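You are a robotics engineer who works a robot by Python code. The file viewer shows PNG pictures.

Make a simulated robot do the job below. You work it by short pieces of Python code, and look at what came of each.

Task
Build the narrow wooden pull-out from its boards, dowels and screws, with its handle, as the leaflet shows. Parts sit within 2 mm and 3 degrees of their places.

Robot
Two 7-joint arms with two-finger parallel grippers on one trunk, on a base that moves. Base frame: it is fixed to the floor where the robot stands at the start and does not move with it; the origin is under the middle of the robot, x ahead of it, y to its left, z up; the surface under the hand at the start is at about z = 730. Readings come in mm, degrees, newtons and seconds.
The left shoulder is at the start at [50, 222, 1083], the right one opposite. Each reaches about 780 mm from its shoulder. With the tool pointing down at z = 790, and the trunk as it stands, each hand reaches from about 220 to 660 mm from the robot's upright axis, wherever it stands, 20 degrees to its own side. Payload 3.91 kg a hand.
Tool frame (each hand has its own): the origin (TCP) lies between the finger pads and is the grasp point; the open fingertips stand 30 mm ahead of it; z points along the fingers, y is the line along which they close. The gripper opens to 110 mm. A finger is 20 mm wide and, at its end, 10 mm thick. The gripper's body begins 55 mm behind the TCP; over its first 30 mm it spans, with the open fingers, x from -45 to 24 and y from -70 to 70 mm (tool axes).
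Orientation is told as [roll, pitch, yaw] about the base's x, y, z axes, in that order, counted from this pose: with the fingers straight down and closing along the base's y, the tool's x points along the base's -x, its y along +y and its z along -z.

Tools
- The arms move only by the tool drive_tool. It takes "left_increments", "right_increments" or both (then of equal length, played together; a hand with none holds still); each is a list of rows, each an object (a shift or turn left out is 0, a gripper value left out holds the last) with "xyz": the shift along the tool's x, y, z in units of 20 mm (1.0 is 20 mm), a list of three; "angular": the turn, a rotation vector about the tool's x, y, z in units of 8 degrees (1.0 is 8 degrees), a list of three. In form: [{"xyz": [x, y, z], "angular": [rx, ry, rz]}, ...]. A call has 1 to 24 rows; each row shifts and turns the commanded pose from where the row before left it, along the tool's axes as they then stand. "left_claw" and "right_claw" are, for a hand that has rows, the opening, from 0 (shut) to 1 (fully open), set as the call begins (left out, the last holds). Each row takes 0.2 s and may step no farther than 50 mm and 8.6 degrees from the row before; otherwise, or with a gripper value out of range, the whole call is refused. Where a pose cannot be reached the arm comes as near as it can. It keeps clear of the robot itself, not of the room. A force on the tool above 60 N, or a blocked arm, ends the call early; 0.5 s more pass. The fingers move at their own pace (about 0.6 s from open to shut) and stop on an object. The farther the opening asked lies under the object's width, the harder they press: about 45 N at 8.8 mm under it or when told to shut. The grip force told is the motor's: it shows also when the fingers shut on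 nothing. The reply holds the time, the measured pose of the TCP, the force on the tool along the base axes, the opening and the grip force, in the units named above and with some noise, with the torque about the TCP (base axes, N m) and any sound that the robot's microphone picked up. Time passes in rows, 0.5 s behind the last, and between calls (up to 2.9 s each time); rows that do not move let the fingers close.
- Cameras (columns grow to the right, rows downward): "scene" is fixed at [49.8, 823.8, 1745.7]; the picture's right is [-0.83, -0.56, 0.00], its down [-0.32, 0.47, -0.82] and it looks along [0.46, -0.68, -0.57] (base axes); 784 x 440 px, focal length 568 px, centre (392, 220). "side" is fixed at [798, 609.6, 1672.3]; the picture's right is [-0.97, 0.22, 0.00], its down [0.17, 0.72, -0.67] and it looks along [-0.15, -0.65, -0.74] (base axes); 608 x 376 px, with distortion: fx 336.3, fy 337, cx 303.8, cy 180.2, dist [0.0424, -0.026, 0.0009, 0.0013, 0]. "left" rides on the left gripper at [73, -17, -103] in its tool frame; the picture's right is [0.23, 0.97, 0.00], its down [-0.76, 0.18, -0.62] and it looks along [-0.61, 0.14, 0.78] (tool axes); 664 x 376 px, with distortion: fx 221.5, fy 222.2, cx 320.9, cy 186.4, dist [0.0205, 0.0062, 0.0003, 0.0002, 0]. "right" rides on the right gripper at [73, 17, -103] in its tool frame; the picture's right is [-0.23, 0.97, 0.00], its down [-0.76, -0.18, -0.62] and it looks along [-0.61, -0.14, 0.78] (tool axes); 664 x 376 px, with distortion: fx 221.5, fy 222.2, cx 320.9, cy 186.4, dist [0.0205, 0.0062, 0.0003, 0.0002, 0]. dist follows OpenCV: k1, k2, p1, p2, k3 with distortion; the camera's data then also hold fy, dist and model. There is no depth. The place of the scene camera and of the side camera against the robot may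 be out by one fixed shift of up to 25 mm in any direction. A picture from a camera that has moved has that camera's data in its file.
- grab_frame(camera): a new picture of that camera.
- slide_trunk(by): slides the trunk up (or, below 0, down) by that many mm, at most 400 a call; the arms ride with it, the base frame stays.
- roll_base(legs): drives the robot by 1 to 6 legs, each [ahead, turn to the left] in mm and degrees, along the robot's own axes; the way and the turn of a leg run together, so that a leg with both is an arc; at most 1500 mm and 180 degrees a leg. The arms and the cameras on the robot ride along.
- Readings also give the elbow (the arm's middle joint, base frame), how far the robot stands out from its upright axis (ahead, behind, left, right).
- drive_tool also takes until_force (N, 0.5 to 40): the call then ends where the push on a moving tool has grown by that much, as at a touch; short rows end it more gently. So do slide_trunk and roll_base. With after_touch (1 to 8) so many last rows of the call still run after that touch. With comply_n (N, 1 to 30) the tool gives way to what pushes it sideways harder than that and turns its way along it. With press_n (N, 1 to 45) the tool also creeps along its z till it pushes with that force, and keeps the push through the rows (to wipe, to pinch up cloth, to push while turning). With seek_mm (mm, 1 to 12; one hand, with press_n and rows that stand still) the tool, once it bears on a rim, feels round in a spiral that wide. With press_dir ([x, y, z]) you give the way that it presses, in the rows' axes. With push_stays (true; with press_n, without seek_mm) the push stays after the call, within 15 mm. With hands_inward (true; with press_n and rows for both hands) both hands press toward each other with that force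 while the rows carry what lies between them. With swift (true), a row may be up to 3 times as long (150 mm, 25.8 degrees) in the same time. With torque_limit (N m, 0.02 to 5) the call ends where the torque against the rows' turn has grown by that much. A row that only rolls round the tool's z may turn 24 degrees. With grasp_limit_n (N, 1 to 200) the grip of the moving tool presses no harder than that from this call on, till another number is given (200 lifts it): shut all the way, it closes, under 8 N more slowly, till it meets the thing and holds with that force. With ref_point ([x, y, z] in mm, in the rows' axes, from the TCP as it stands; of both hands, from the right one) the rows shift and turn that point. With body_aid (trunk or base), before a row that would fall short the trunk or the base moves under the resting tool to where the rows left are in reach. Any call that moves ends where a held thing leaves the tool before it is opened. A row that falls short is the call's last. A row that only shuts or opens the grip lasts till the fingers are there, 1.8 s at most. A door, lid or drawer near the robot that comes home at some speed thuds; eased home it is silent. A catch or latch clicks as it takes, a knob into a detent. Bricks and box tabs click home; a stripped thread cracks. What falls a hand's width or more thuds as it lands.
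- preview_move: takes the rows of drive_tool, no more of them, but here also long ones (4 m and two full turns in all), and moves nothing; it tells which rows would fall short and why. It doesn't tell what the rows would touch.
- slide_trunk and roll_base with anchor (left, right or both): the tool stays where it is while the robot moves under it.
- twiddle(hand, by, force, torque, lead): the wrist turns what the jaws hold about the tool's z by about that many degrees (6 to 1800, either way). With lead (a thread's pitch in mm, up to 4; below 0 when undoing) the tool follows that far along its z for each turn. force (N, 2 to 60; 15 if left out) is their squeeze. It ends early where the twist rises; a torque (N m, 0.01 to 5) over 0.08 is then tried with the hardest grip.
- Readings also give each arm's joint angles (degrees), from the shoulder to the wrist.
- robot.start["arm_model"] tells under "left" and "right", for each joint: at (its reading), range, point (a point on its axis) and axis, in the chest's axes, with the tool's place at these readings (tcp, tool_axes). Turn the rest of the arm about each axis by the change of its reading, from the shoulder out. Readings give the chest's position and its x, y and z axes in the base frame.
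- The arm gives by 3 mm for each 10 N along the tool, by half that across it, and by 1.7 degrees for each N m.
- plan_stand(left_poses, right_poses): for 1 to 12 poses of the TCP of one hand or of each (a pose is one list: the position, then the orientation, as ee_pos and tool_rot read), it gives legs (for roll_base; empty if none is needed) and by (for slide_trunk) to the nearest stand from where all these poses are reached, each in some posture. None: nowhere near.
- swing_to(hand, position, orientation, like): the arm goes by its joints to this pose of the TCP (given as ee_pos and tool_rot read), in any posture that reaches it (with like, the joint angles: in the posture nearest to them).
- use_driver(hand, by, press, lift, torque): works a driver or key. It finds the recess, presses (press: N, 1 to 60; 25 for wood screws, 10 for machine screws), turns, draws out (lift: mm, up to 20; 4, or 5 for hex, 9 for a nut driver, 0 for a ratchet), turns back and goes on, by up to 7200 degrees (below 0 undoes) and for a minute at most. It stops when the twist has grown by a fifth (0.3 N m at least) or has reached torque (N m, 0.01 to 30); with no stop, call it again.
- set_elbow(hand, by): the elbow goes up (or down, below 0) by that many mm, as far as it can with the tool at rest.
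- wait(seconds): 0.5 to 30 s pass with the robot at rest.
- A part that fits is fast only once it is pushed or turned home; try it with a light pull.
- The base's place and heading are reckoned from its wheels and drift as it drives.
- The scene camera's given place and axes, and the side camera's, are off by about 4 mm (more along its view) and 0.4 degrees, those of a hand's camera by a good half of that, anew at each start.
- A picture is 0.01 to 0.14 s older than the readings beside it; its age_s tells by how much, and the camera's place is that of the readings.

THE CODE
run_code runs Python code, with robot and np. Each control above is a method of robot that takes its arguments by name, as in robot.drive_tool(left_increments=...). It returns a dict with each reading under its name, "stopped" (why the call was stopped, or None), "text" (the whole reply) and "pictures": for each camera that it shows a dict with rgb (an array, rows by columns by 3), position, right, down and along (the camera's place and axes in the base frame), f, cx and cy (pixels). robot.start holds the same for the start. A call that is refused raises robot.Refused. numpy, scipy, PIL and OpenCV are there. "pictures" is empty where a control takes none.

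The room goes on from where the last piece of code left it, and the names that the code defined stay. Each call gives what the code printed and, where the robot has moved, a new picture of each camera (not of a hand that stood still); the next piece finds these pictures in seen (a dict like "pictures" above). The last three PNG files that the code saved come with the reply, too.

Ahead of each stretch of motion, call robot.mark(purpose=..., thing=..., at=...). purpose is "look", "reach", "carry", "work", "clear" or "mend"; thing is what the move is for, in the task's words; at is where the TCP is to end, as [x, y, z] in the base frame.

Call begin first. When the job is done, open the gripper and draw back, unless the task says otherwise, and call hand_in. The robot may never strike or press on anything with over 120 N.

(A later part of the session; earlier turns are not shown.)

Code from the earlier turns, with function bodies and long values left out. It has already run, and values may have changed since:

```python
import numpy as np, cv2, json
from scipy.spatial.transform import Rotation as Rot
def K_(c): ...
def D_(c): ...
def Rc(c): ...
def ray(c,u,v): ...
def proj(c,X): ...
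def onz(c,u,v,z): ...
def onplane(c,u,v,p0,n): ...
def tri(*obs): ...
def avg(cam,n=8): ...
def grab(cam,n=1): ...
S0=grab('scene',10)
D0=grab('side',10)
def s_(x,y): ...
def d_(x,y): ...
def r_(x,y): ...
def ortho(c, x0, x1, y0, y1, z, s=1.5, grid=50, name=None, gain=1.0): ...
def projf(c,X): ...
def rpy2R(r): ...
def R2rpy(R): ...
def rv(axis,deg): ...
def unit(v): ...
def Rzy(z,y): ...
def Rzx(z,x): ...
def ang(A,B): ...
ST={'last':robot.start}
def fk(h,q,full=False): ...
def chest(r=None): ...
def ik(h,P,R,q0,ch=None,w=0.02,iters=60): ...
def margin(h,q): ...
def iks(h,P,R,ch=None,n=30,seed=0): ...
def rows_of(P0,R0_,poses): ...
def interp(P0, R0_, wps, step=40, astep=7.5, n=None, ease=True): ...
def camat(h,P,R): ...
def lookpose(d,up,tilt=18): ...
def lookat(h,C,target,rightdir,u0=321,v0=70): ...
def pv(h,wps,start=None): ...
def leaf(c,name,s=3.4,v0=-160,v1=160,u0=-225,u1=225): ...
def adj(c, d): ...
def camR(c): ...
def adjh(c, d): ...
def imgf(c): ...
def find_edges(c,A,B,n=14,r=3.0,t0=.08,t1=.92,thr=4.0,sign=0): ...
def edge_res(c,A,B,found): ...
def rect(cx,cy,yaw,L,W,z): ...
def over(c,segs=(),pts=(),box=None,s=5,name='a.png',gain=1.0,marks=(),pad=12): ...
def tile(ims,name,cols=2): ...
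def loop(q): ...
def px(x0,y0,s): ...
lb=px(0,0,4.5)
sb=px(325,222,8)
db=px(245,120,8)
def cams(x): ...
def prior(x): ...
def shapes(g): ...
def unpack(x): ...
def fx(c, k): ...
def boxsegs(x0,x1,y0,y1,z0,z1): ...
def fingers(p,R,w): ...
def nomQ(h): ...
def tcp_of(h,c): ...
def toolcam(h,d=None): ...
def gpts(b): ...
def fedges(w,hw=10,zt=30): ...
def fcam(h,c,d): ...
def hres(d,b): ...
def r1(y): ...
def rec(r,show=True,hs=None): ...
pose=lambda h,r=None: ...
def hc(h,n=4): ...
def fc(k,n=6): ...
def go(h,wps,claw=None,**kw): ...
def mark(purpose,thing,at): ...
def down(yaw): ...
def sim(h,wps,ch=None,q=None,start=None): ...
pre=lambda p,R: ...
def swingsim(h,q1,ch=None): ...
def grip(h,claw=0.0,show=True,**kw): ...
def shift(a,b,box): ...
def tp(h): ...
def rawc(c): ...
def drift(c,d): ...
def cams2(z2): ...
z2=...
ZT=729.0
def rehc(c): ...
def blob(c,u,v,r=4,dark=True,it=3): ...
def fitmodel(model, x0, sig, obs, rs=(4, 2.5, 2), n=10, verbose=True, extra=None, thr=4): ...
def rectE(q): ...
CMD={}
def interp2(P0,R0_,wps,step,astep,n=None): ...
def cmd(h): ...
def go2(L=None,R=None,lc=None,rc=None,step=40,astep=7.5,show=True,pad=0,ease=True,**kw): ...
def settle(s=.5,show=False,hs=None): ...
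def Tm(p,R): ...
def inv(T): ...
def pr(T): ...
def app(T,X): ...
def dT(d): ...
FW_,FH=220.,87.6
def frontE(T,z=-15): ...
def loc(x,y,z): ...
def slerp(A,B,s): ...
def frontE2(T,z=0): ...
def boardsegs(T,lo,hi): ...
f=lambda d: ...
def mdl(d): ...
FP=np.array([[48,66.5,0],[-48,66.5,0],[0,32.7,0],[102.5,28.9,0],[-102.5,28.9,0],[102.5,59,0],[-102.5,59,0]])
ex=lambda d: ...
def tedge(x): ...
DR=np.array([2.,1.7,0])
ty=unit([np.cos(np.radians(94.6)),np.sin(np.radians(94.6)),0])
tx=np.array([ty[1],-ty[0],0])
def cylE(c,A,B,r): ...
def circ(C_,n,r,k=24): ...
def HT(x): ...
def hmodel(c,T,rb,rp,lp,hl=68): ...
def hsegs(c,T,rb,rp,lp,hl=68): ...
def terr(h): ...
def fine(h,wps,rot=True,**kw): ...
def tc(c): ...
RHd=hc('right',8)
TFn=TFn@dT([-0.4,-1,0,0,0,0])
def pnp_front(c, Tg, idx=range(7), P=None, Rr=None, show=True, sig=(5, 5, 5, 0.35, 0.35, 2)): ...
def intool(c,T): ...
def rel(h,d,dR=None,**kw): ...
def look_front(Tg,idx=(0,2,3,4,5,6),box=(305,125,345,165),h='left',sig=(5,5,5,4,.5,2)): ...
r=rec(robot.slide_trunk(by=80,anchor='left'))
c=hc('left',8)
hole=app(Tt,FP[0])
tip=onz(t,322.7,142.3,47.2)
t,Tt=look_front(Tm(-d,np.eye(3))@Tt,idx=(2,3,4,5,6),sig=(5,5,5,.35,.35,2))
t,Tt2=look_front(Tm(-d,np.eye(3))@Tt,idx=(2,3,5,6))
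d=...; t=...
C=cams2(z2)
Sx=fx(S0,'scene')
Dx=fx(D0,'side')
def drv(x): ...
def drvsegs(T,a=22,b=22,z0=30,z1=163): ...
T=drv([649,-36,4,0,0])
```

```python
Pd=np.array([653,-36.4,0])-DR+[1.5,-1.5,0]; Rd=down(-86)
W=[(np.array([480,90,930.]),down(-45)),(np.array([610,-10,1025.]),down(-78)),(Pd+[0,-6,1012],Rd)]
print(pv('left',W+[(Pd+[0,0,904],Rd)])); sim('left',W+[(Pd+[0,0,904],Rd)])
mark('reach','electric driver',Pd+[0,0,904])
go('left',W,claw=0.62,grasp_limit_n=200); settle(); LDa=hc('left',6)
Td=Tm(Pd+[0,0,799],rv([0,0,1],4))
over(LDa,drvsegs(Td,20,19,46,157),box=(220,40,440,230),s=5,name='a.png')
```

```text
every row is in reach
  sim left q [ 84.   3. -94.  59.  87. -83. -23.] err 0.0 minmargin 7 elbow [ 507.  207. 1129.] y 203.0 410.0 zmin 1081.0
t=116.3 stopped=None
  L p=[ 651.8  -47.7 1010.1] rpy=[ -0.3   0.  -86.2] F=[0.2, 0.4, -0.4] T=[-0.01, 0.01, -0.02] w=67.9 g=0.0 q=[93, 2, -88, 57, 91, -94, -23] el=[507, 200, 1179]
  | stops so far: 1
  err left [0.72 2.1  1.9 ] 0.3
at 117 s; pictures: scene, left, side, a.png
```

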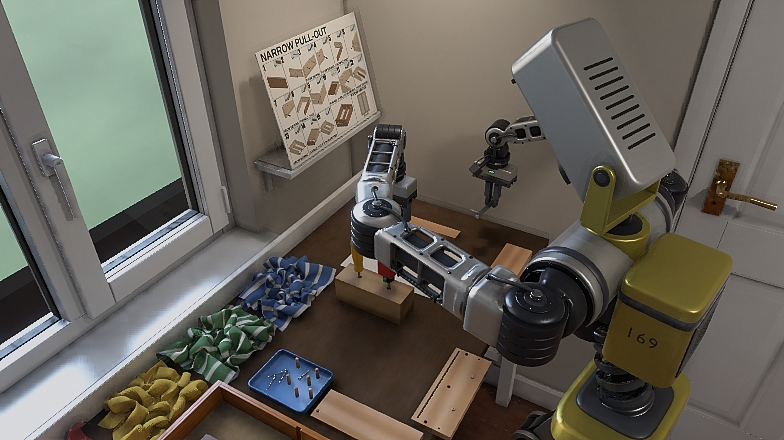

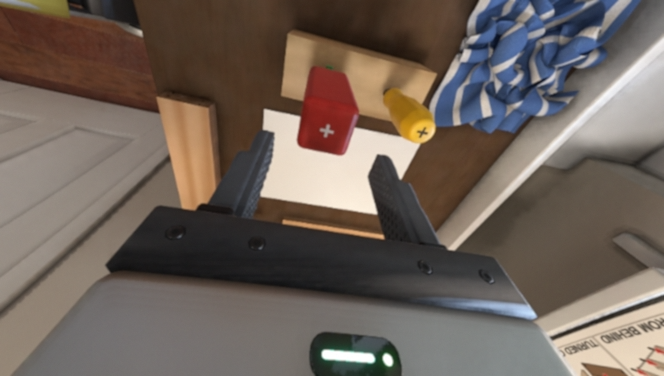

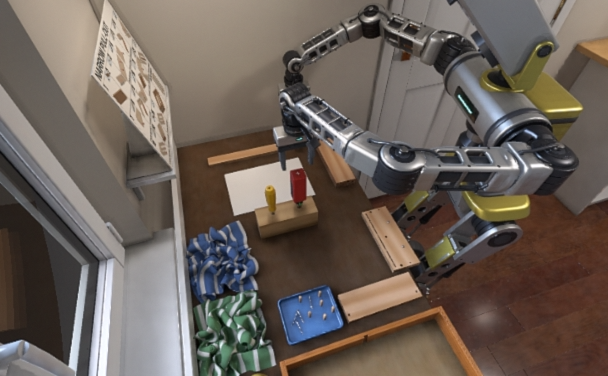

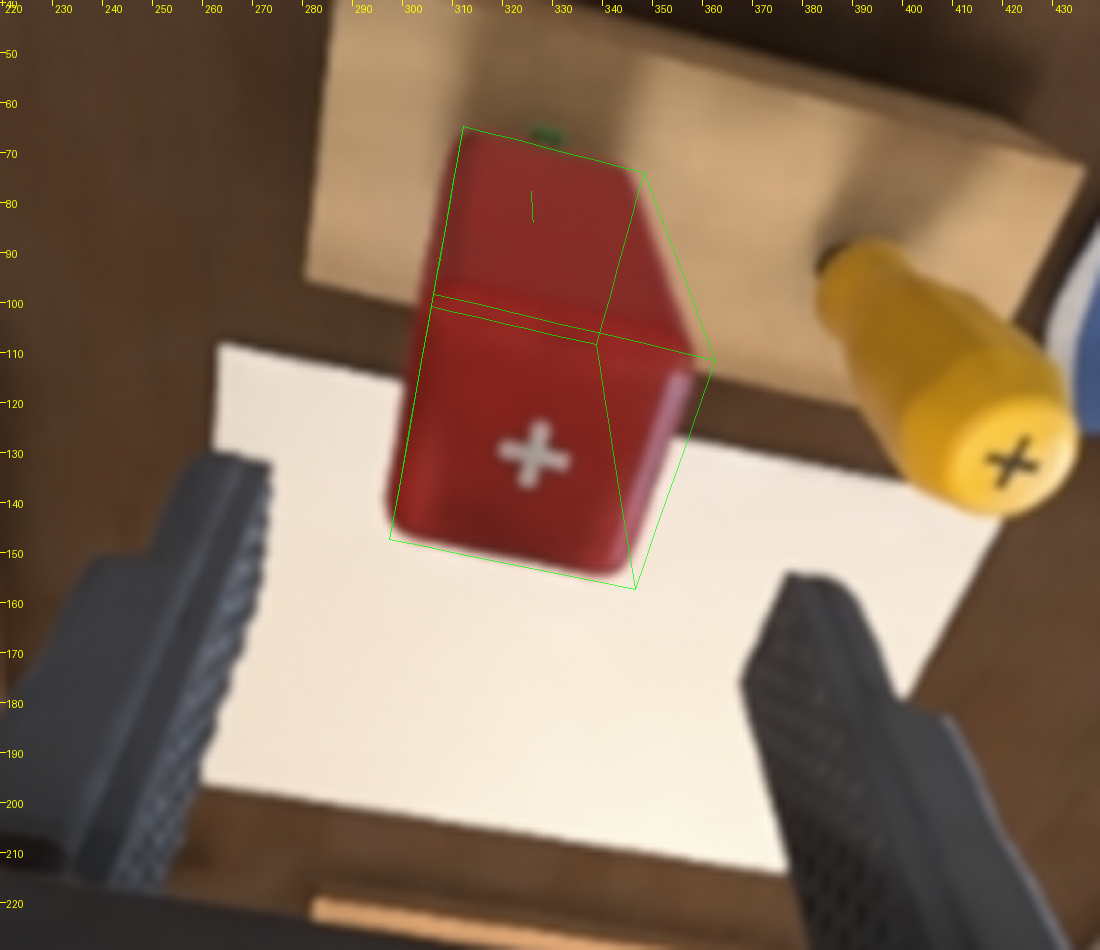

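```python
t=tc(LDa); Xt=onz(t,326.3,130.3,55.0); print(Xt)
rel('left',[Xt[0],Xt[1],40],step=30,ease=False,show=False); LDb=hc('left',4)
rel('left',[0,0,64],step=25); settle(); LDc=hc('left',6)
grip('left',0.0,grasp_limit_n=200); settle(show=True,hs=['left']); LDd=hc('left',6); DRV_HOME=cmd('left')
tile([over(c,box=(240,40,420,230),s=3.6,name=None,gain=1.3) for c in(LDb,LDd)],'a.png')
```

```text
[ 6.6  0.5 55. ]
t=118.8 stopped=None
  L p=[652.2 -40.6 906.5] rpy=[ -0.1  -0.1 -86. ] F=[0.4, 0.2, 0.3] T=[0.01, 0.01, 0.01] w=67.9 g=0.0 q=[83, 3, -93, 58, 86, -84, -23] el=[506, 206, 1126]
  | stops so far: 1
  err left [0.3  1.57 1.5 ] 0.15
t=120.2 stopped=None
  L p=[652.4 -40.5 906.5] rpy=[ -0.1  -0.1 -86. ] F=[-0.8, 0.5, 0.3] T=[0.02, -0.02, 0.01] w=41.7 g=45.3 q=[83, 3, -93, 58, 86, -84, -23] el=[506, 206, 1126]
  | stops so far: 1
t=120.7 stopped=None
  L p=[652.4 -40.5 906.6] rpy=[ -0.1  -0.1 -86. ] F=[0.9, -0.4, 0.3] T=[0.02, -0.02, -0.01] w=41.7 g=45.1 q=[83, 3, -93, 58, 86, -84, -23] el=[506, 206, 1126]
  | stops so far: 1
at 121 s; pictures: scene, left, side, a.png
```

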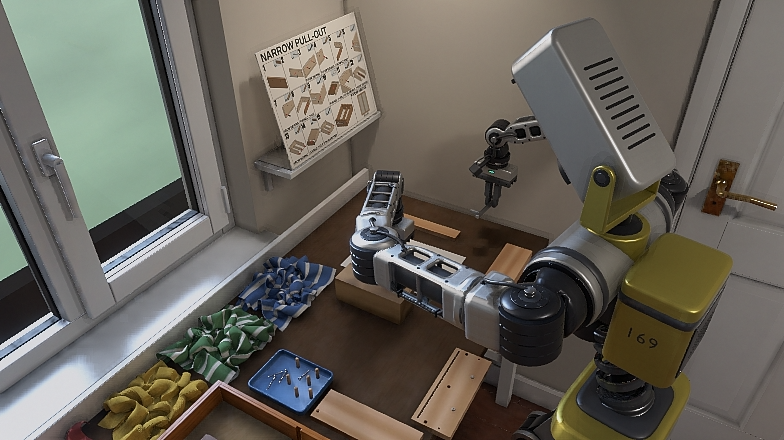

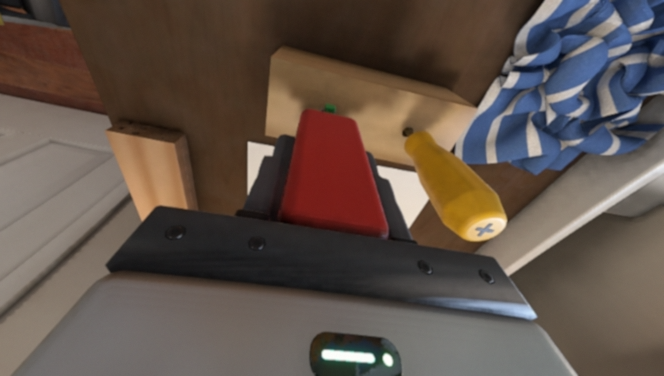

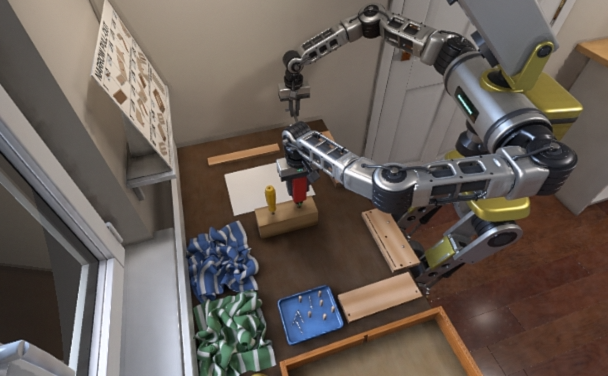

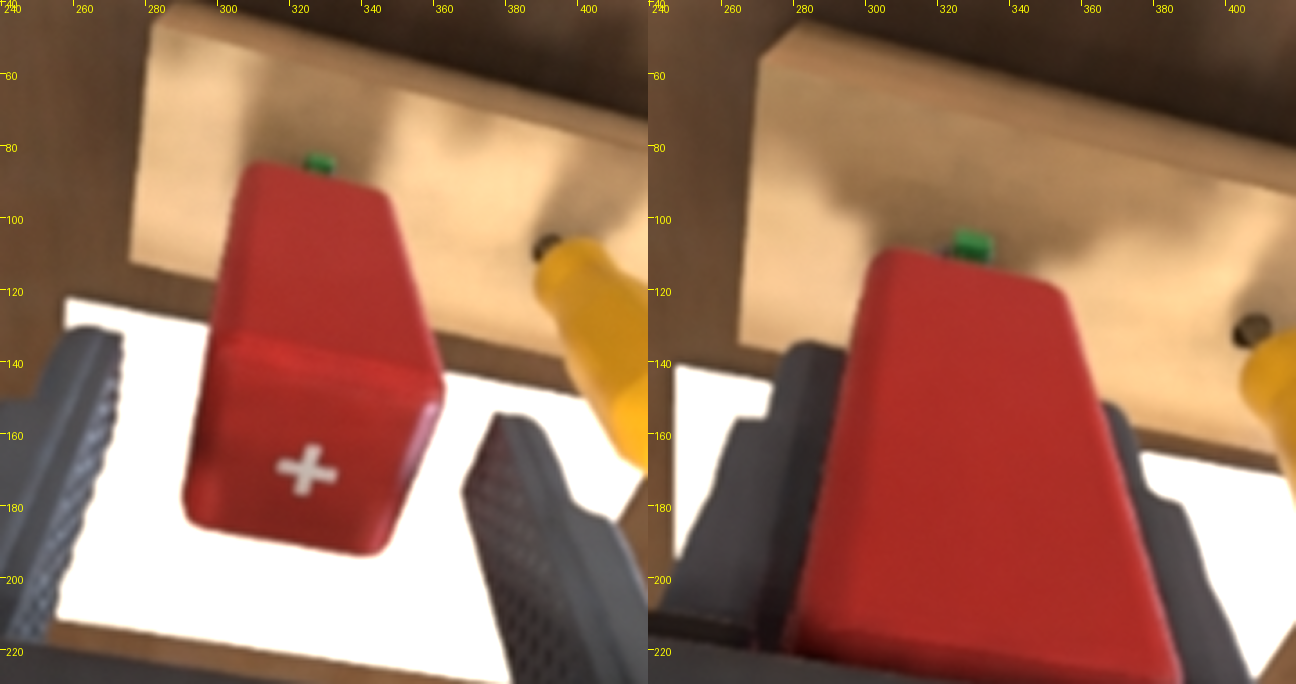

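```python
mark('carry','electric driver',[370,50,920])
rel('left',[0,0,-75],step=20); r=settle(1.0); print(r['left_mean force'],r['left_ft_torque']); LDe=hc('left',8); Sx=fc('scene',8); Dx=fc('side',8)
TL=Tm(*LDe['tcp'])
tile([over(LDe,box=(290,70,370,140),s=8,name=None,gain=1.2),over(Dx,[app(TL,[[0,0,100],[0,0,160]])+DR],s=10,name=None,pad=16),over(Sx,[app(TL,[[0,0,100],[0,0,160]])+DR],s=10,name=None,pad=16)],'a.png',3)
```

```text
t=122.1 stopped=None
  L p=[652.4 -40.2 980.8] rpy=[ -0.1  -0.  -86. ] F=[0.4, -0.3, -3.6] T=[-0.03, 0.01, -0.03] w=41.7 g=45.0 q=[90, 4, -90, 60, 90, -90, -22] el=[508, 209, 1167]
  | stops so far: 1
  err left [0.16 1.25 2.2 ] 0.14
[0.1, 0.08, -3.06] [0.0, -0.01, -0.02]
at 123 s; pictures: scene, left, side, a.png
```

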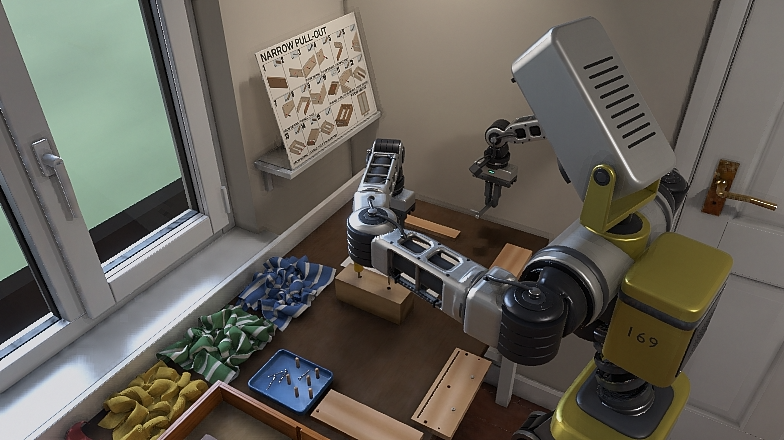

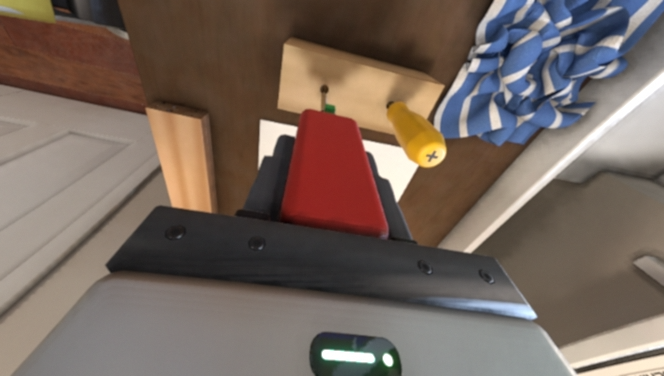

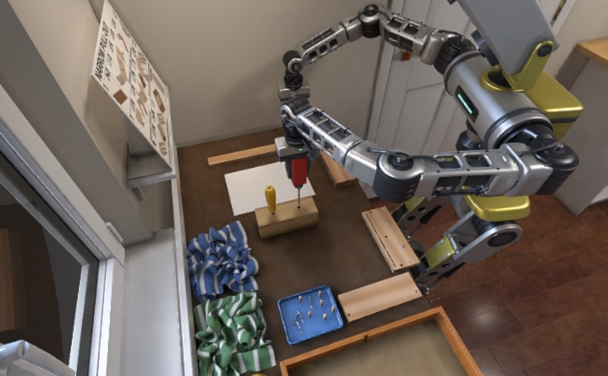

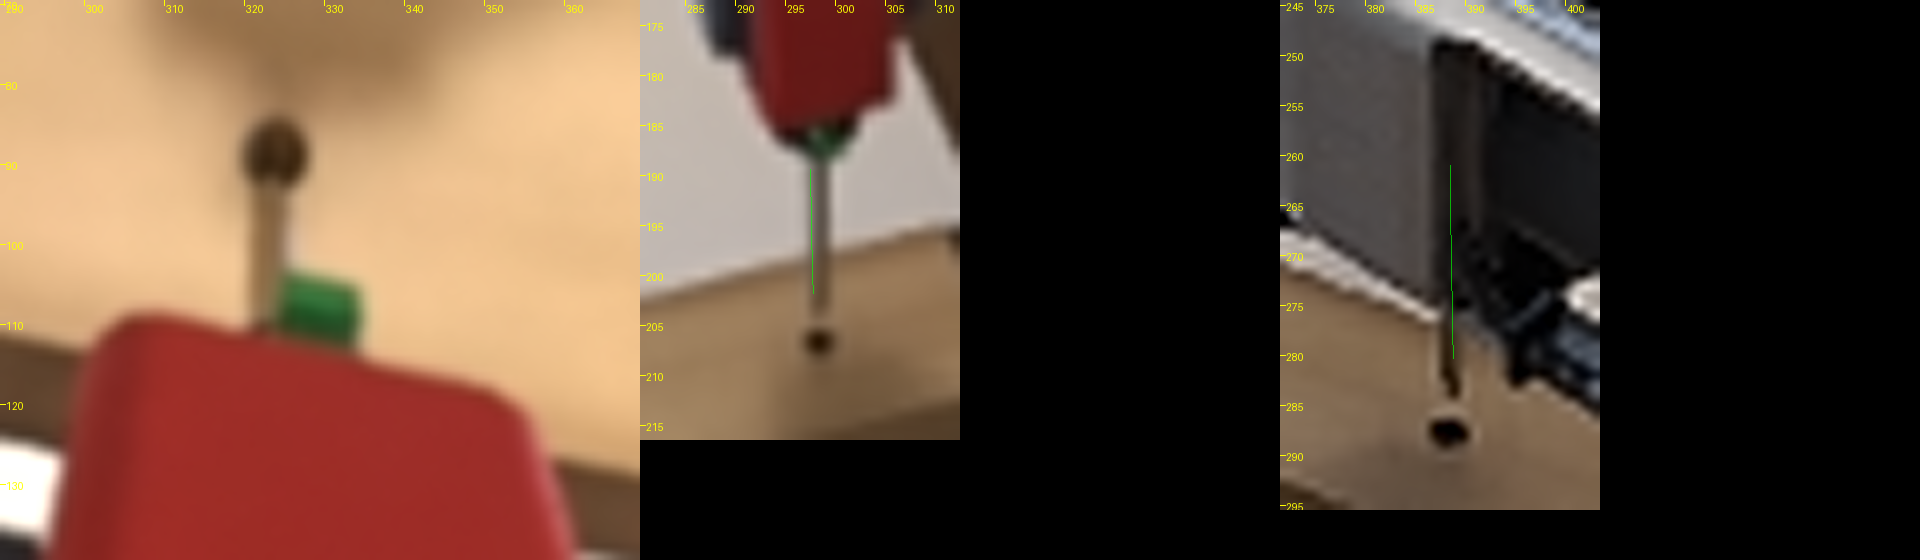

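```python
TIP=onz(tc(LDe),323.3,91.3,171.5); print('tip',TIP,'hole',onz(tc(LDe),*blob(tc(LDe),324,88.5,5),181.5))
RHe=hc('right',8); t=tc(RHe); t2=tc(RHd)
def GH(x): return Tm([x[0],x[1],x[2]],rv([0,0,1],x[3])@rv([0,1,0],x[4])@rv([1,0,0],x[5])@np.array([[1,0,0],[0,0,1],[0,-1,0.]]))
def hm(x):
    E=hmodel(t,GH(x),x[6],x[7],x[8]); T=GH(x)
    for s,k in((1,'pe'),(-1,'qe')):
        c_=app(T,[48*s,0,x[8]]); v=t['position']-c_; v-=T[:3,2]*(v@T[:3,2]); v=unit(v); sdir=np.cross(T[:3,2],v); E[k]=(c_+v*x[7]*.95-sdir*2,c_+v*x[7]*.95+sdir*2)
    return E
obs=[(c,k,tt) for c in(t,t2) for k,tt in(('b0',(.5,.95)),('b1',(.5,.78)),('p0',(.1,.85)),('p1',(.1,.85)),('pe',(.1,.9)),('qe',(.1,.9)),('q0',(.7,.92)),('q1',(.7,.92)))]
xg=fitmodel(hm,[15,0,25.6,0,0,1.8,6,5,31],[3,.4,.8,.3,.3,1,.3,.4,2],obs,rs=(3,2),thr=2,n=7)
over(t,hsegs(t,GH(xg),*xg[6:9],67),box=(255,0,390,210),s=5,name='a.png',gain=1.3)
G_H=GH(xg); LPOST=xg[8]
cp,cR=chest(); back=cR[:,0]*-130; ch2=(cp+back,cR)
Tunder=TFn@Tm([0,66.3,-15-LPOST],np.eye(3))
if np.dot(G_H[:3,0],[1,0,0])>0: TRu=Tunder@inv(G_H)
print(TRu)
pr_,Rr_=cmd('right'); TRa=Tm(-tx*45+[0,0,-11],np.eye(3))@TRu
WR=[(np.array([420,-250,860.]),slerp(Rr_,TRu[:3,:3],.3)),(np.array([290,-20,760.]),slerp(Rr_,TRu[:3,:3],.8)),pr(TRa),pr(TRu)]
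for k in range(1,5): sim('right',WR[:k],ch=ch2,start=(pr_+back,Rr_))
print(pv('right',[(p-back,R) for p,R in WR]))
for m,q,el in iks('right',*pr(TRu),ch2,24): print(round(m),q.round(),el.round())
```

```text
tip [  1.48   0.05 171.5 ] hole [  1.53   1.13 181.5 ]
fit [15.25 -0.25 25.44  0.16  0.26  2.    6.09  5.05 30.09] [('b0', 5, -0.01, 0.19), ('b1', 7, -0.09, 0.04), ('p0', 7, 0.08, 0.06), ('p1', 7, -0.17, 0.05), ('pe', 7, 0.11, 0.12), ('qe', 6, 0.25, 0.3), ('q0', 7, -0.78, 0.09), ('q1', 7, 0.33, 0.07), ('b0', 5, 0.03, 0.17), ('b1', 7, 0.06, 0.16), ('p0', 7, 0.16, 0.11), ('p1', 7, -0.04, 0.05), ('pe', 7, -0.15, 0.14), ('qe', 7, -0.12, 0.07), ('q0', 7, 0.11, 0.07), ('q1', 4, 0.2, 0.07)]
[[ -0.07  -0.03   1.   345.72]
 [  1.     0.     0.08  79.14]
 [ -0.01   1.     0.03 698.69]
 [  0.     0.     0.     1.  ]]
  sim right q [  97.   58. -128.  115. -130.   45.  -21.] err 0.0 minmargin 19 elbow [ 162. -435. 1175.] y -439.0 -430.0 zmin 1175.0
  sim right q [ -42.  -11.  -20.  105. -157.   -8. -134.] err 167.4 minmargin 2 elbow [-148.  -81.  938.] y -439.0 -39.0 zmin 907.0
  sim right q [ -17.  -14.  -33.   52. -161.  -55. -124.] err 167.4 minmargin 2 elbow [-34. -80. 887.] y -439.0 -39.0 zmin 887.0
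  sim right q [ -13.  -16.  -31.   52. -160.  -51. -125.] err 167.4 minmargin 2 elbow [ -8. -74. 885.] y -439.0 -39.0 zmin 885.0
right hand would fall short: row 2, 3, 4 (row 2: joint 5 at its end (1 is at the shoulder); short by 211.0 mm and 35.0 degrees; no clear posture reaches the last pose from here; it does with the base -100.0 mm ahead and 0.0 to the left and the trunk moved by -300.0; with body_aid the robot looks for a place from which the rows are in reach)
20 [   5.   -3.  -76.   52. -103.  -68. -142.] [  60. -141.  871.]
20 [  5.  -3. -76.  52.  77.  68.  38.] [  60. -141.  871.]
18 [  24.   -5. -115.   52.  -65.  -86. -140.] [ 139. -144.  891.]
16 [  -5.   -7.  -54.   52. -129.  -58. -137.] [  20. -115.  872.]
15 [  -5.   -8.  -54.   52. -129.  -57. -136.] [  19. -115.  872.]
15 [  -5.   -8.  -54.   52. -129.  -57. -136.] [  19. -115.  872.]
15 [  -5.   -8.  -54.   52. -129.  -57. -136.] [  19. -115.  872.]
10 [ -11.  -13.  -37.   52. -151.  -52. -128.] [ -3. -86. 880.]
2 [ -13.  -16.  -30.   52. -162.  -50. -124.] [ -9. -72. 886.]
2 [-15. -21. -20.  52.   3.  49.  63.] [-14. -51. 894.]
at 123 s; pictures: scene, side, a.png
```

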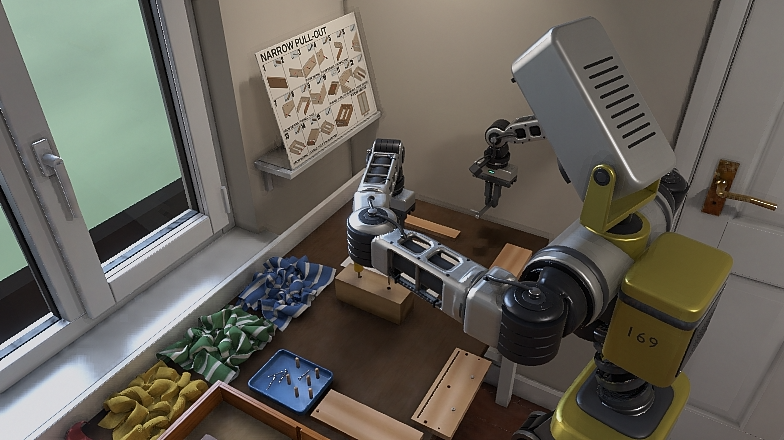

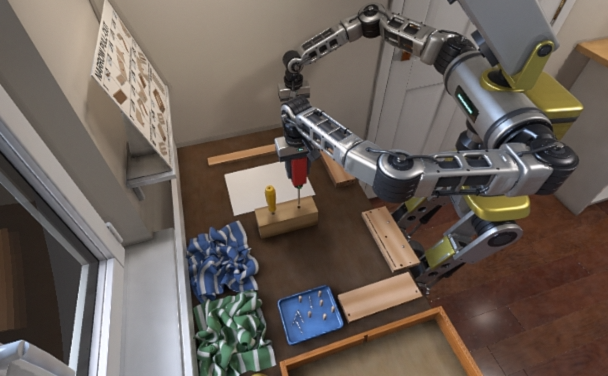

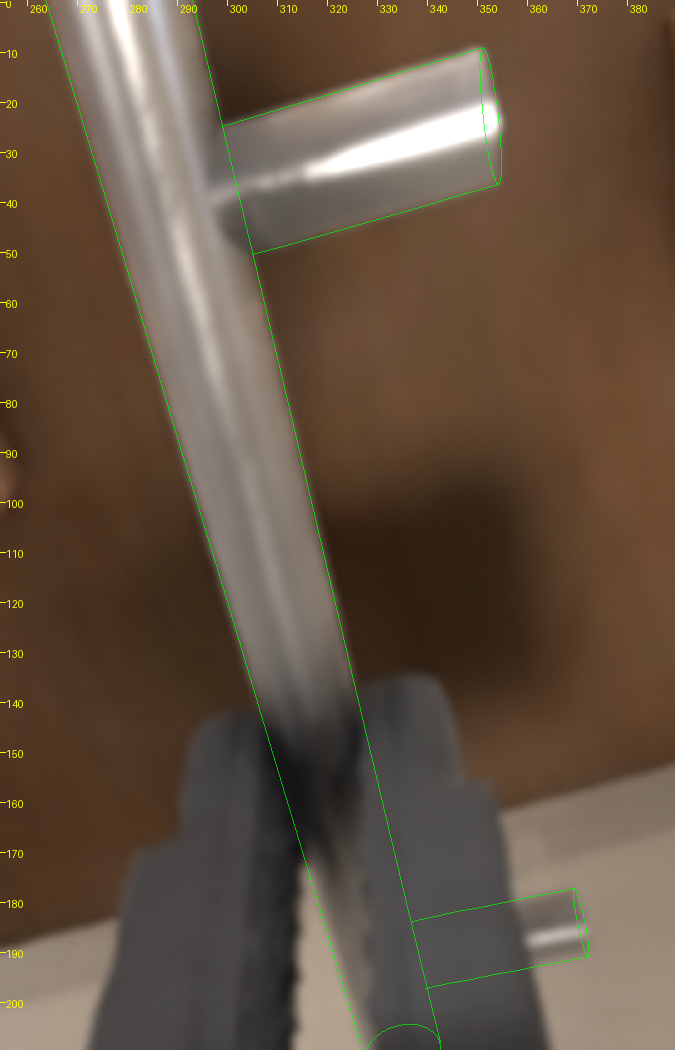

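```python
def P6(T): return [float(v) for v in np.r_[T[:3,3],R2rpy(T[:3,:3])]]
Rd=cmd('left')[1]
Lp=[Tm(app(TFn,FP[i])+[0,0,171.5+dz],Rd) for i in(0,1) for dz in(3,40)]
r=robot.plan_stand(left_poses=[P6(T) for T in Lp],right_poses=[P6(TRa),P6(TRu)]); print({k:v for k,v in r.items() if k!='pictures'} if r else r)
def stand(x,y,hd,z): return (np.array([x,y,z],float),rv([0,0,1],hd))
for st in((4,56,-8,1000),(-40,62,-8,1000),(-80,68,-8,1000),(-80,68,-8,920),(-60,65,15,980),(-60,65,30,980)):
    ch=stand(*st); s=iks('right',*pr(TRu),ch,16); l=[ik('left',*pr(T),[83,20,-93,80,86,-84,-23],ch) for T in Lp[::2]]
    print(st,'L',[(round(a[1]),a[0].round().tolist()) for a in l])
    for m,q,el in s[:3]: print('     ',round(m),q.round(),(ch[1].T@(el-ch[0])).round())
```

```text
{'stopped': None, 'text': 'legs: [[0.0, -33.7], [-270.4, 0.0], [0.0, 18.7]]\nby: -100.0', 'legs': [[0.0, -33.7], [-270.4, 0.0], [0.0, 18.7]], 'by': -100.0}
(4, 56, -8, 1000) L [(0, [101.0, 43.0, -80.0, 120.0, 106.0, -101.0, 1.0]), (0, [100.0, 24.0, -80.0, 107.0, 103.0, -100.0, 7.0])]
      7 [ -28.  -11.  -41.   99. -131.  -26. -165.] [ -71. -151. -263.]
      7 [ -28.  -11.  -41.   99. -131.  -26. -165.] [ -71. -151. -263.]
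      6 [  45.    4. -118.   99.  -50. -102. -166.] [ 253. -224. -218.]
(-40, 62, -8, 1000) L [(0, [101.0, 40.0, -82.0, 110.0, 103.0, -101.0, -6.0]), (0, [100.0, 22.0, -82.0, 97.0, 101.0, -101.0, -1.0])]
      15 [-16.  -8. -44.  96.  69.  30.   4.] [ -15. -168. -286.]
      8 [  47.    6. -114.   96.  -49.  -95. -164.] [ 262. -233. -210.]
      8 [  62.   -4. -131.   96.  -29. -107. -149.] [ 305. -185. -150.]
(-80, 68, -8, 1000) L [(0, [100.0, 37.0, -83.0, 101.0, 101.0, -102.0, -13.0]), (0, [100.0, 19.0, -83.0, 87.0, 99.0, -101.0, -9.0])]
      15 [  54.    4. -117.   91.  -41.  -93. -157.] [ 287. -225. -181.]
      13 [-10. -10. -41.  91.  73.  28.   2.] [  16. -159. -290.]
      11 [  69.   -7. -136.   91.  -20. -103. -141.] [ 319. -172. -119.]
(-80, 68, -8, 920) L [(0, [108.0, 33.0, -79.0, 93.0, 107.0, -110.0, -14.0]), (0, [108.0, 16.0, -79.0, 79.0, 104.0, -109.0, -11.0])]
      12 [  68.    3. -118.  106.  -29. -101. -160.] [ 324. -223. -119.]
      8 [  64.    5. -114.  106.  -33.  -98. -164.] [ 315. -232. -137.]
      2 [-18. -21. -36. 106.  95.  17. -35.] [ -18. -105. -266.]
(-60, 65, 15, 980) L [(0, [102.0, 6.0, -81.0, 79.0, 100.0, -102.0, -26.0]), (0, [103.0, -12.0, -80.0, 62.0, 98.0, -102.0, -25.0])]
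      14 [-25.  -9. -27. 110.  69.  32.   1.] [ -58. -166. -272.]
      5 [  43.   25. -105.  110.  -52. -108. -167.] [ 234. -332. -207.]
      4 [ -29.  -19.  -20.  110. -128.  -22. -167.] [ -71. -120. -253.]
(-60, 65, 30, 980) L [(0, [103.0, -15.0, -80.0, 59.0, 98.0, -102.0, -39.0]), (75, [115.0, -21.0, -96.0, 48.0, 117.0, -87.0, -31.0])]
      10 [-34. -13. -15. 117.  62.  34.   9.] [ -96. -152. -251.]
      5 [ -35.  -17.  -13.  117. -123.  -30. -167.] [ -97. -133. -244.]
      4 [ -36.  -19.  -12.  117. -127.  -28. -164.] [ -97. -122. -240.]
at 123 s; pictures: scene, side
```

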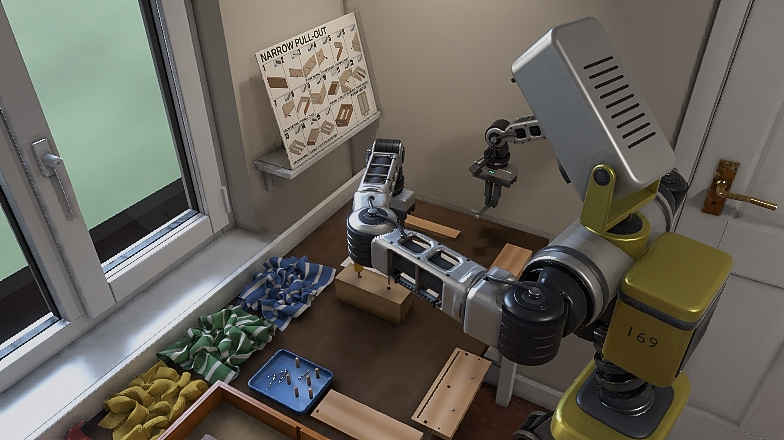

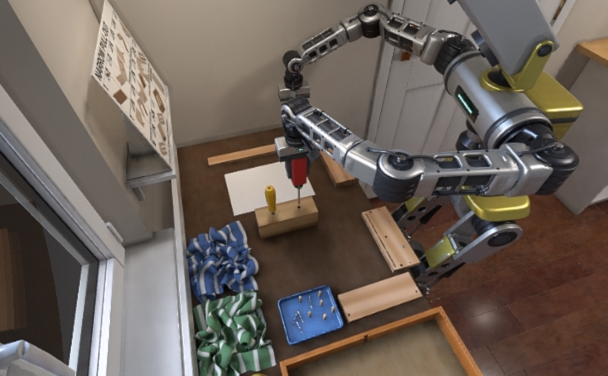

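```python
pr_,Rr_=cmd('right'); qR=np.array(ST['last']['right_joint angles'])
def jpath(h,q0,q1,ch,n=6):
    return [(ch[1]@fk(h,q0+(q1-q0)*s)[0]+ch[0],ch[1]@fk(h,q0+(q1-q0)*s)[1]) for s in np.linspace(0,1,n+1)[1:]]
for bk,dz,dh in((250,-100,0),(280,-100,0),(280,-60,0),(300,-100,0)):
    ch2=(cp-cR[:,0]*bk+[0,0,dz],cR); off=ch2[0]-cp
    q1,e,a,pts=ik('right',*pr(TRa),[20,5,-80,85,-100,-50,-150],ch2); print(bk,dz,q1.round(),round(e,1),(cR.T@(pts[3]-ch2[0])).round())
    W=jpath('right',qR,q1,ch2)[:-1]+[pr(TRa),pr(TRu)]
    if bk==250: print([p.round().tolist() for p,R in W])
    print('   ',pv('right',[(p-off,R) for p,R in W]))
```

```text
250 -100 [  11.    5.  -70.   76.  -90.  -56. -161.] 0.0 [ 112. -230. -292.]
[[385.0, -291.0, 714.0], [403.0, -158.0, 664.0], [391.0, -33.0, 647.0], [367.0, 56.0, 660.0], [339.0, 91.0, 681.0], [301.0, 76.0, 688.0], [346.0, 79.0, 699.0]]
    every row is in reach
280 -100 [  14.    4.  -69.   72.  -89.  -54. -159.] 0.0 [ 131. -222. -287.]
    every row is in reach
280 -60 [  16.    0.  -72.   59.  -93.  -57. -149.] 0.0 [ 139. -205. -284.]
    every row is in reach
300 -100 [  17.    3.  -68.   69.  -88.  -53. -158.] 0.0 [ 143. -217. -283.]
    every row is in reach
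at 123 s; pictures: scene, side
```

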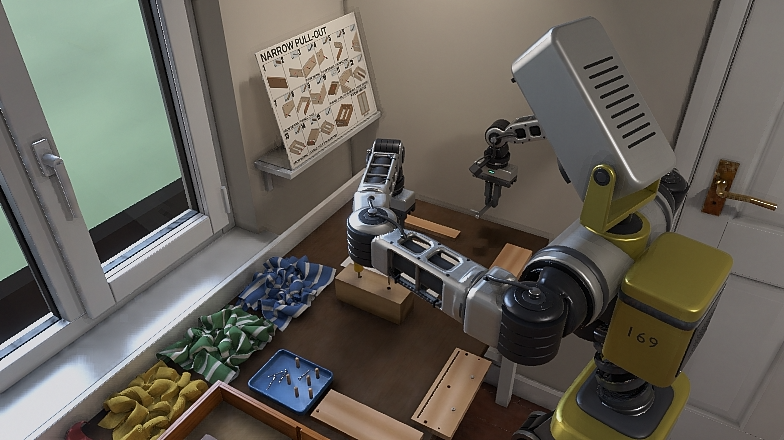

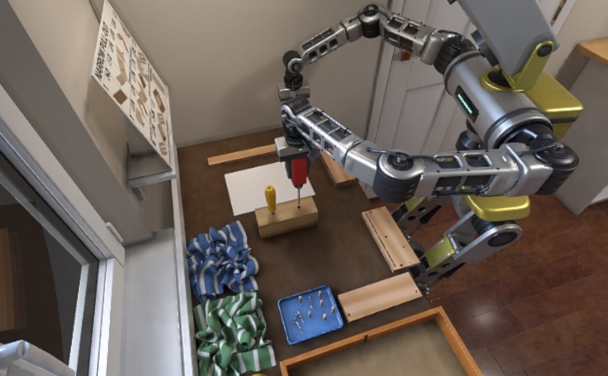

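```python
pl,Rl=cmd('left'); DRV_OUT=(pl.copy(),Rl.copy()); STAND_A=(np.array(ST['last']['robot x, y, heading']),chest()[0].copy())
mark('carry','electric driver',[372,100,940])
go('left',[(pl+[0,5,18],Rl),(np.array([625,75,1000.]),Rl)],step=30)
r=rec(robot.roll_base(legs=[[-255,0]]),False); print(r['stopped'],r['robot x, y, heading']); CMD.clear()
r=rec(robot.slide_trunk(by=-100,anchor='left')); CMD.clear(); print(r['chest position'])
pr_,Rr_=cmd('right'); qR=np.array(ST['last']['right_joint angles']); ch2=chest()
q1,e,a,pts=ik('right',*pr(TRa),[20,5,-80,85,-100,-50,-150],ch2)
WR=[(np.array([min(p[0],285+max(0,-p[1])*.06),p[1],max(p[2],675)]),R) for p,R in jpath('right',qR,q1,ch2)[:-1]]+[pr(TRa)]
print([p.round().tolist() for p,R in WR]); print(pv('right',WR+[pr(TRu)])); sim('right',WR)
```

```text
t=124.7 stopped=None
  L p=[623.   73.6 997.6] rpy=[ -0.2  -0.1 -86.2] F=[0.3, -0.3, -2.9] T=[0.0, 0.03, -0.03] w=41.7 g=44.9 q=[94, 28, -89, 88, 93, -92, -18] el=[500, 333, 1176]
  | stops so far: 1
  err left [1.95 1.38 2.36] 0.29
None [-122.4, 76.3, -7.9]
t=129.0 stopped=None
  L p=[367.2 108.7 998.4] rpy=[ -0.2   0.  -86.2] F=[-0.2, 0.1, -3.3] T=[-0.01, 0.02, -0.02] w=41.7 g=45.1 q=[103, 25, -84, 82, 100, -103, -20] el=[236, 358, 1123]
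  R p=[ 320.  -402.2  786.8] rpy=[  0.1  -0.  -91.1] F=[0.6, 0.6, -1.5] T=[-0.02, 0.01, 0.02] w=10.9 g=44.8 q=[99, 54, -122, 71, -76, 68, -84] el=[49, -406, 1076]
  | stops so far: 1
[-124.3, 71.9, 1058.5]
[[303.0, -292.0, 716.0], [294.0, -158.0, 675.0], [287.0, -32.0, 675.0], [285.0, 57.0, 675.0], [285.0, 92.0, 684.0], [301.0, 76.0, 688.0]]
right hand would fall short: row 6 (row 6: the arm would meet the robot's body; short by 19.0 mm and 19.0 degrees; the last pose is in reach with the trunk moved by -250.0 mm; with body_aid the robot looks for a place from which the rows are in reach)
  sim right q [ -14.  -19.  -25.   76. -162.  -25. -130.] err 0.0 minmargin 2 elbow [-138.  -42.  784.] y -419.0 -42.0 zmin 761.0
at 129 s; pictures: scene, right, left, side
```

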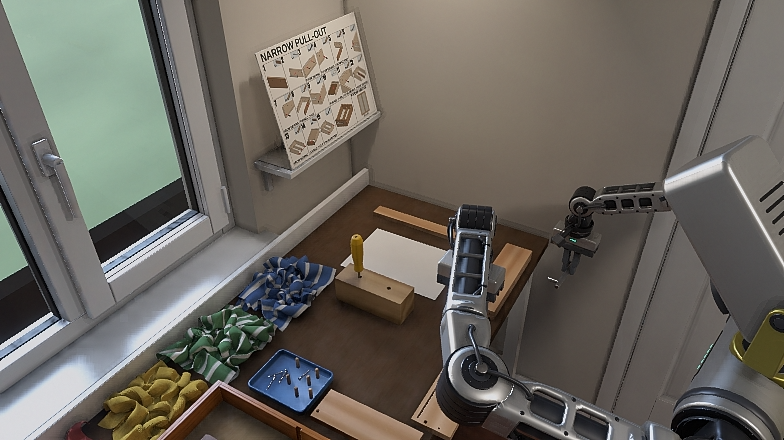

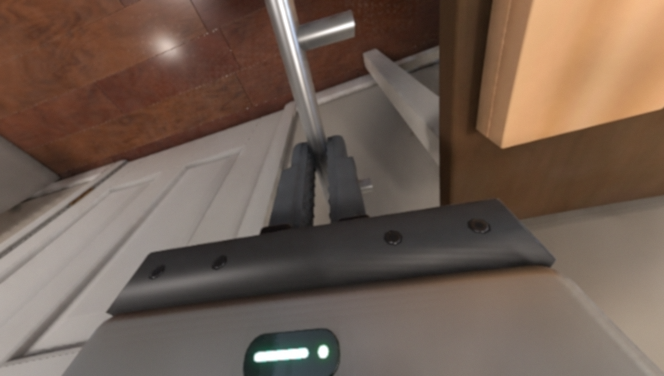

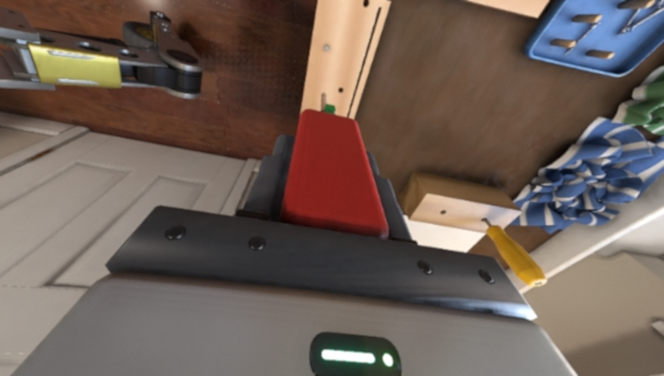

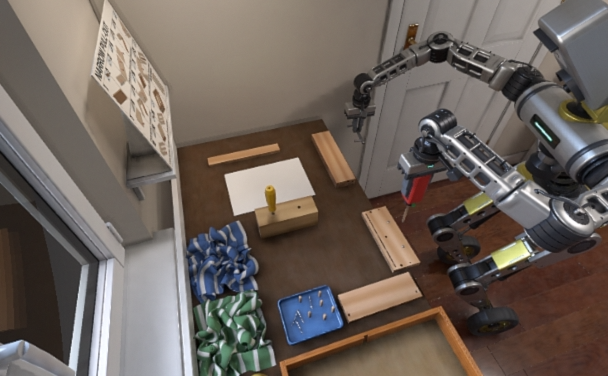

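```python
def jpath2(h,q0,q1,bump,ch,n=10):
    out=[]
    for s in np.linspace(0,1,n+1)[1:]:
        P_,T=fk(h,q0+(q1-q0)*s+np.array(bump)*4*s*(1-s)); out.append((ch[1]@P_+ch[0],ch[1]@T))
    return out
for b in([-6,0,0,14,0,0,0],[-3,0,0,20,0,0,0],[-10,0,0,15,0,0,0],[0,0,0,25,0,0,0]):
    W=jpath2('right',qR,q1,b,ch2)[:-1]+[pr(TRa)]
    print(b,[p.round().astype(int).tolist() for p,R in W]); print('  ',pv('right',W+[pr(TRu)]))
```

```text
[-6, 0, 0, 14, 0, 0, 0] [[333, -307, 722], [328, -203, 674], [313, -102, 649], [296, -12, 645], [284, 59, 659], [281, 107, 681], [287, 129, 701], [298, 129, 712], [305, 109, 707], [301, 76, 688]]
   every row is in reach
[-3, 0, 0, 20, 0, 0, 0] [[333, -294, 729], [326, -181, 691], [307, -74, 676], [287, 17, 683], [274, 86, 704], [273, 129, 730], [283, 147, 748], [298, 140, 749], [308, 114, 729], [301, 76, 688]]
   every row is in reach
[-10, 0, 0, 15, 0, 0, 0] [[323, -303, 710], [309, -197, 656], [285, -93, 628], [263, -3, 624], [251, 68, 640], [252, 115, 664], [263, 136, 687], [281, 133, 700], [296, 111, 701], [301, 76, 688]]
   every row is in reach
[0, 0, 0, 25, 0, 0, 0] [[334, -284, 737], [324, -163, 708], [301, -53, 702], [278, 38, 717], [264, 105, 744], [264, 145, 772], [278, 158, 789], [298, 148, 783], [311, 118, 748], [301, 76, 688]]
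   every row is in reach
at 129 s; pictures: scene, side
```

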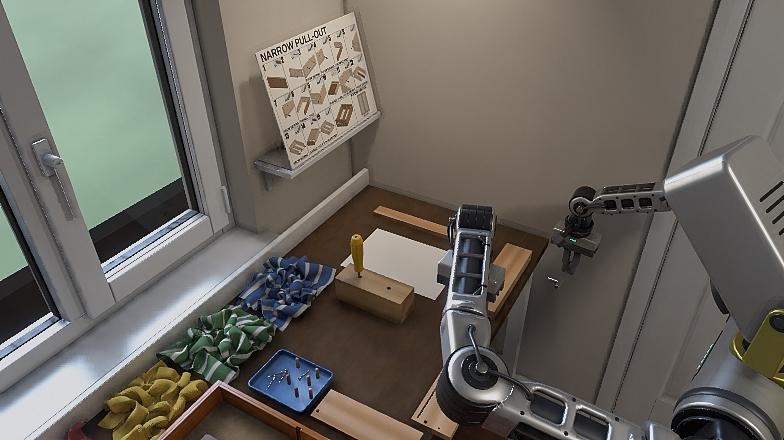

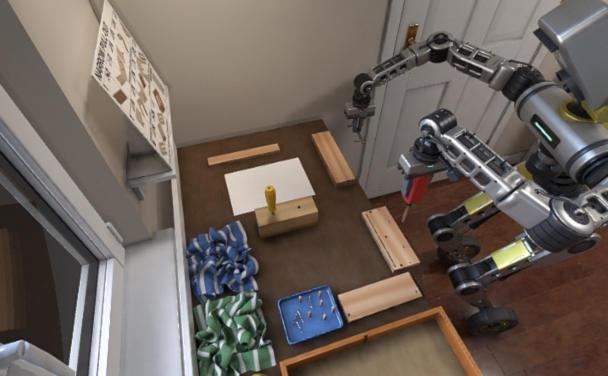

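```python
def boxpts(lo,hi,d=12):
    ax=[np.linspace(l,h,max(2,int(np.ceil((h-l)/d))+1)) for l,h in zip(lo,hi)]; G=np.stack(np.meshgrid(*ax,indexing='ij'),-1).reshape(-1,3)
    m=np.zeros(len(G),bool)
    for k in range(3): m|=(G[:,k]==ax[k][0])|(G[:,k]==ax[k][-1])
    return G[m]
def hand_pts(h,w,fingers_=True):
    s=1 if h=='right' else -1; P=[boxpts((-45,-70,-85),(24,70,-55)),boxpts((-47,-62,-125),(30,62,-85)),boxpts((-45,-45,-230),(45,45,-125),20),boxpts((55,17*s-24,-135),(98,17*s+24,-88)),boxpts((30,17*s-10,-160),(70,17*s+10,-125))]
    if fingers_:
        for k in(1,-1):
            for z0,z1,th in((8,30,10),(-55,8,19)):
                a,b=sorted((k*w/2,k*(w/2+th))); P.append(boxpts((-10,a,z0),(10,b,z1),7))
    return np.vstack(P)
def boxdist(X,T,lo,hi):
    Y=app(inv(T),X); d=np.maximum(np.array(lo)-Y,Y-np.array(hi)); return np.where((d<0).all(1),d.max(1),np.linalg.norm(np.maximum(d,0),axis=1))
TT0=Tm([382,100,ZT],np.stack([tx,ty,[0,0,1.]],1))
ENV={'table':(TT0,(0,-640,-25),(680,900,0)),'wall':(TT0,(-900,-700,-700),(800,-648,1500)),'block':(Tm([695,-32.8,ZT],rv([0,0,1],3.8)),(-96,-35,0),(96,35,70)),
 'yellow':(Tm([745,-27,ZT],np.eye(3)),(-20,-20,70),(20,20,200)),'red':(Tm([653,-36.4,ZT],np.eye(3)),(-24,-24,70),(24,26,228)),'frame':(TT0,(0,250,0),(440,900,60)),
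 'tray':(Tm([700,279,ZT],rv([0,0,1],4)),(-80,-62,0),(80,62,20)),'sides':(Tm([465.3,-282.6,ZT],rv([0,0,1],4.1)),(-38,-140,0),(38,140,30)),'back':(Tm([498,275,ZT],rv([0,0,1],4.9)),(-110,-38,0),(110,38,15))}
def clear(start,wps,pts,env,label=''):
    best={}
    for k,(P_,R_) in enumerate([start]+interp(*start,wps,12,3)):
        X=pts@R_.T+P_
        for n,(T,lo,hi) in env.items():
            d=boxdist(X,T,lo,hi).min()
            if n not in best or d<best[n][0]: best[n]=(d,P_)
    print('  clear',label,{n:(round(float(d)),p.round().astype(int).tolist()) for n,(d,p) in best.items() if d<60})
hpts=np.vstack([hand_pts('right',11),app(G_H,boxpts((-67,-6,-6),(67,6,6))),app(G_H,boxpts((43,-5,6),(53,5,30))),app(G_H,boxpts((-53,-5,6),(-43,5,30)))])
env=dict(ENV,front=(TFn,(-110,0,-15),(110,FH,3)))
for b in([-6,0,0,14,0,0,0],[-10,0,0,15,0,0,0],[-10,0,0,18,0,0,0]):
    W=jpath2('right',qR,q1,b,ch2)[:-1]+[pr(TRa)]; clear(cmd('right'),W,hpts,env,str(b))
```

```text
clear [-6, 0, 0, 14, 0, 0, 0] {'table': (8, [325, -181, 669]), 'sides': (19, [328, -203, 674]), 'front': (0, [298, 129, 712])}
  clear [-10, 0, 0, 15, 0, 0, 0] {'table': (19, [314, -235, 676]), 'sides': (30, [322, -294, 705]), 'front': (11, [296, 111, 701])}
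  clear [-10, 0, 0, 18, 0, 0, 0] {'table': (23, [308, -225, 677]), 'sides': (32, [320, -297, 710]), 'front': (12, [294, 114, 708])}
at 129 s; pictures: none, as the robot has not moved
```

```python
W=jpath2('right',qR,q1,[-14,0,0,19,0,0,0],ch2)[:-1]+[pr(TRa)]; clear(cmd('right'),W,hpts,env); tx_=pv('right',W+[pr(TRu)]); print(tx_)
if 'short' not in tx_:
    mark('carry','handle',TRu[:3,3])
    go('right',W,step=40); settle(1.0)
    RU1=hc('right',8); LU1=hc('left',8)
    over(RU1,box=(200,0,480,230),s=4.5,name='a.png',gain=1.4); over(LU1,box=(220,0,420,150),s=6,name='b.png')
```

```text
clear  {'table': (31, [303, -264, 684]), 'sides': (40, [310, -293, 699]), 'front': (20, [290, 105, 698])}
every row is in reach
t=136.4 stopped=None
  R p=[302.   75.  686.7] rpy=[ 91.8  -0.3 -85.6] F=[-0.2, 0.6, -1.0] T=[-0.05, 0.06, -0.03] w=10.9 g=45.3 q=[19, 7, -80, 77, -80, -63, -162] el=[-8, -183, 778]
  | stops so far: 1
  err right [-1.17  0.54  1.04] 0.09
at 137 s; pictures: scene, right, side, a.png, b.png
```

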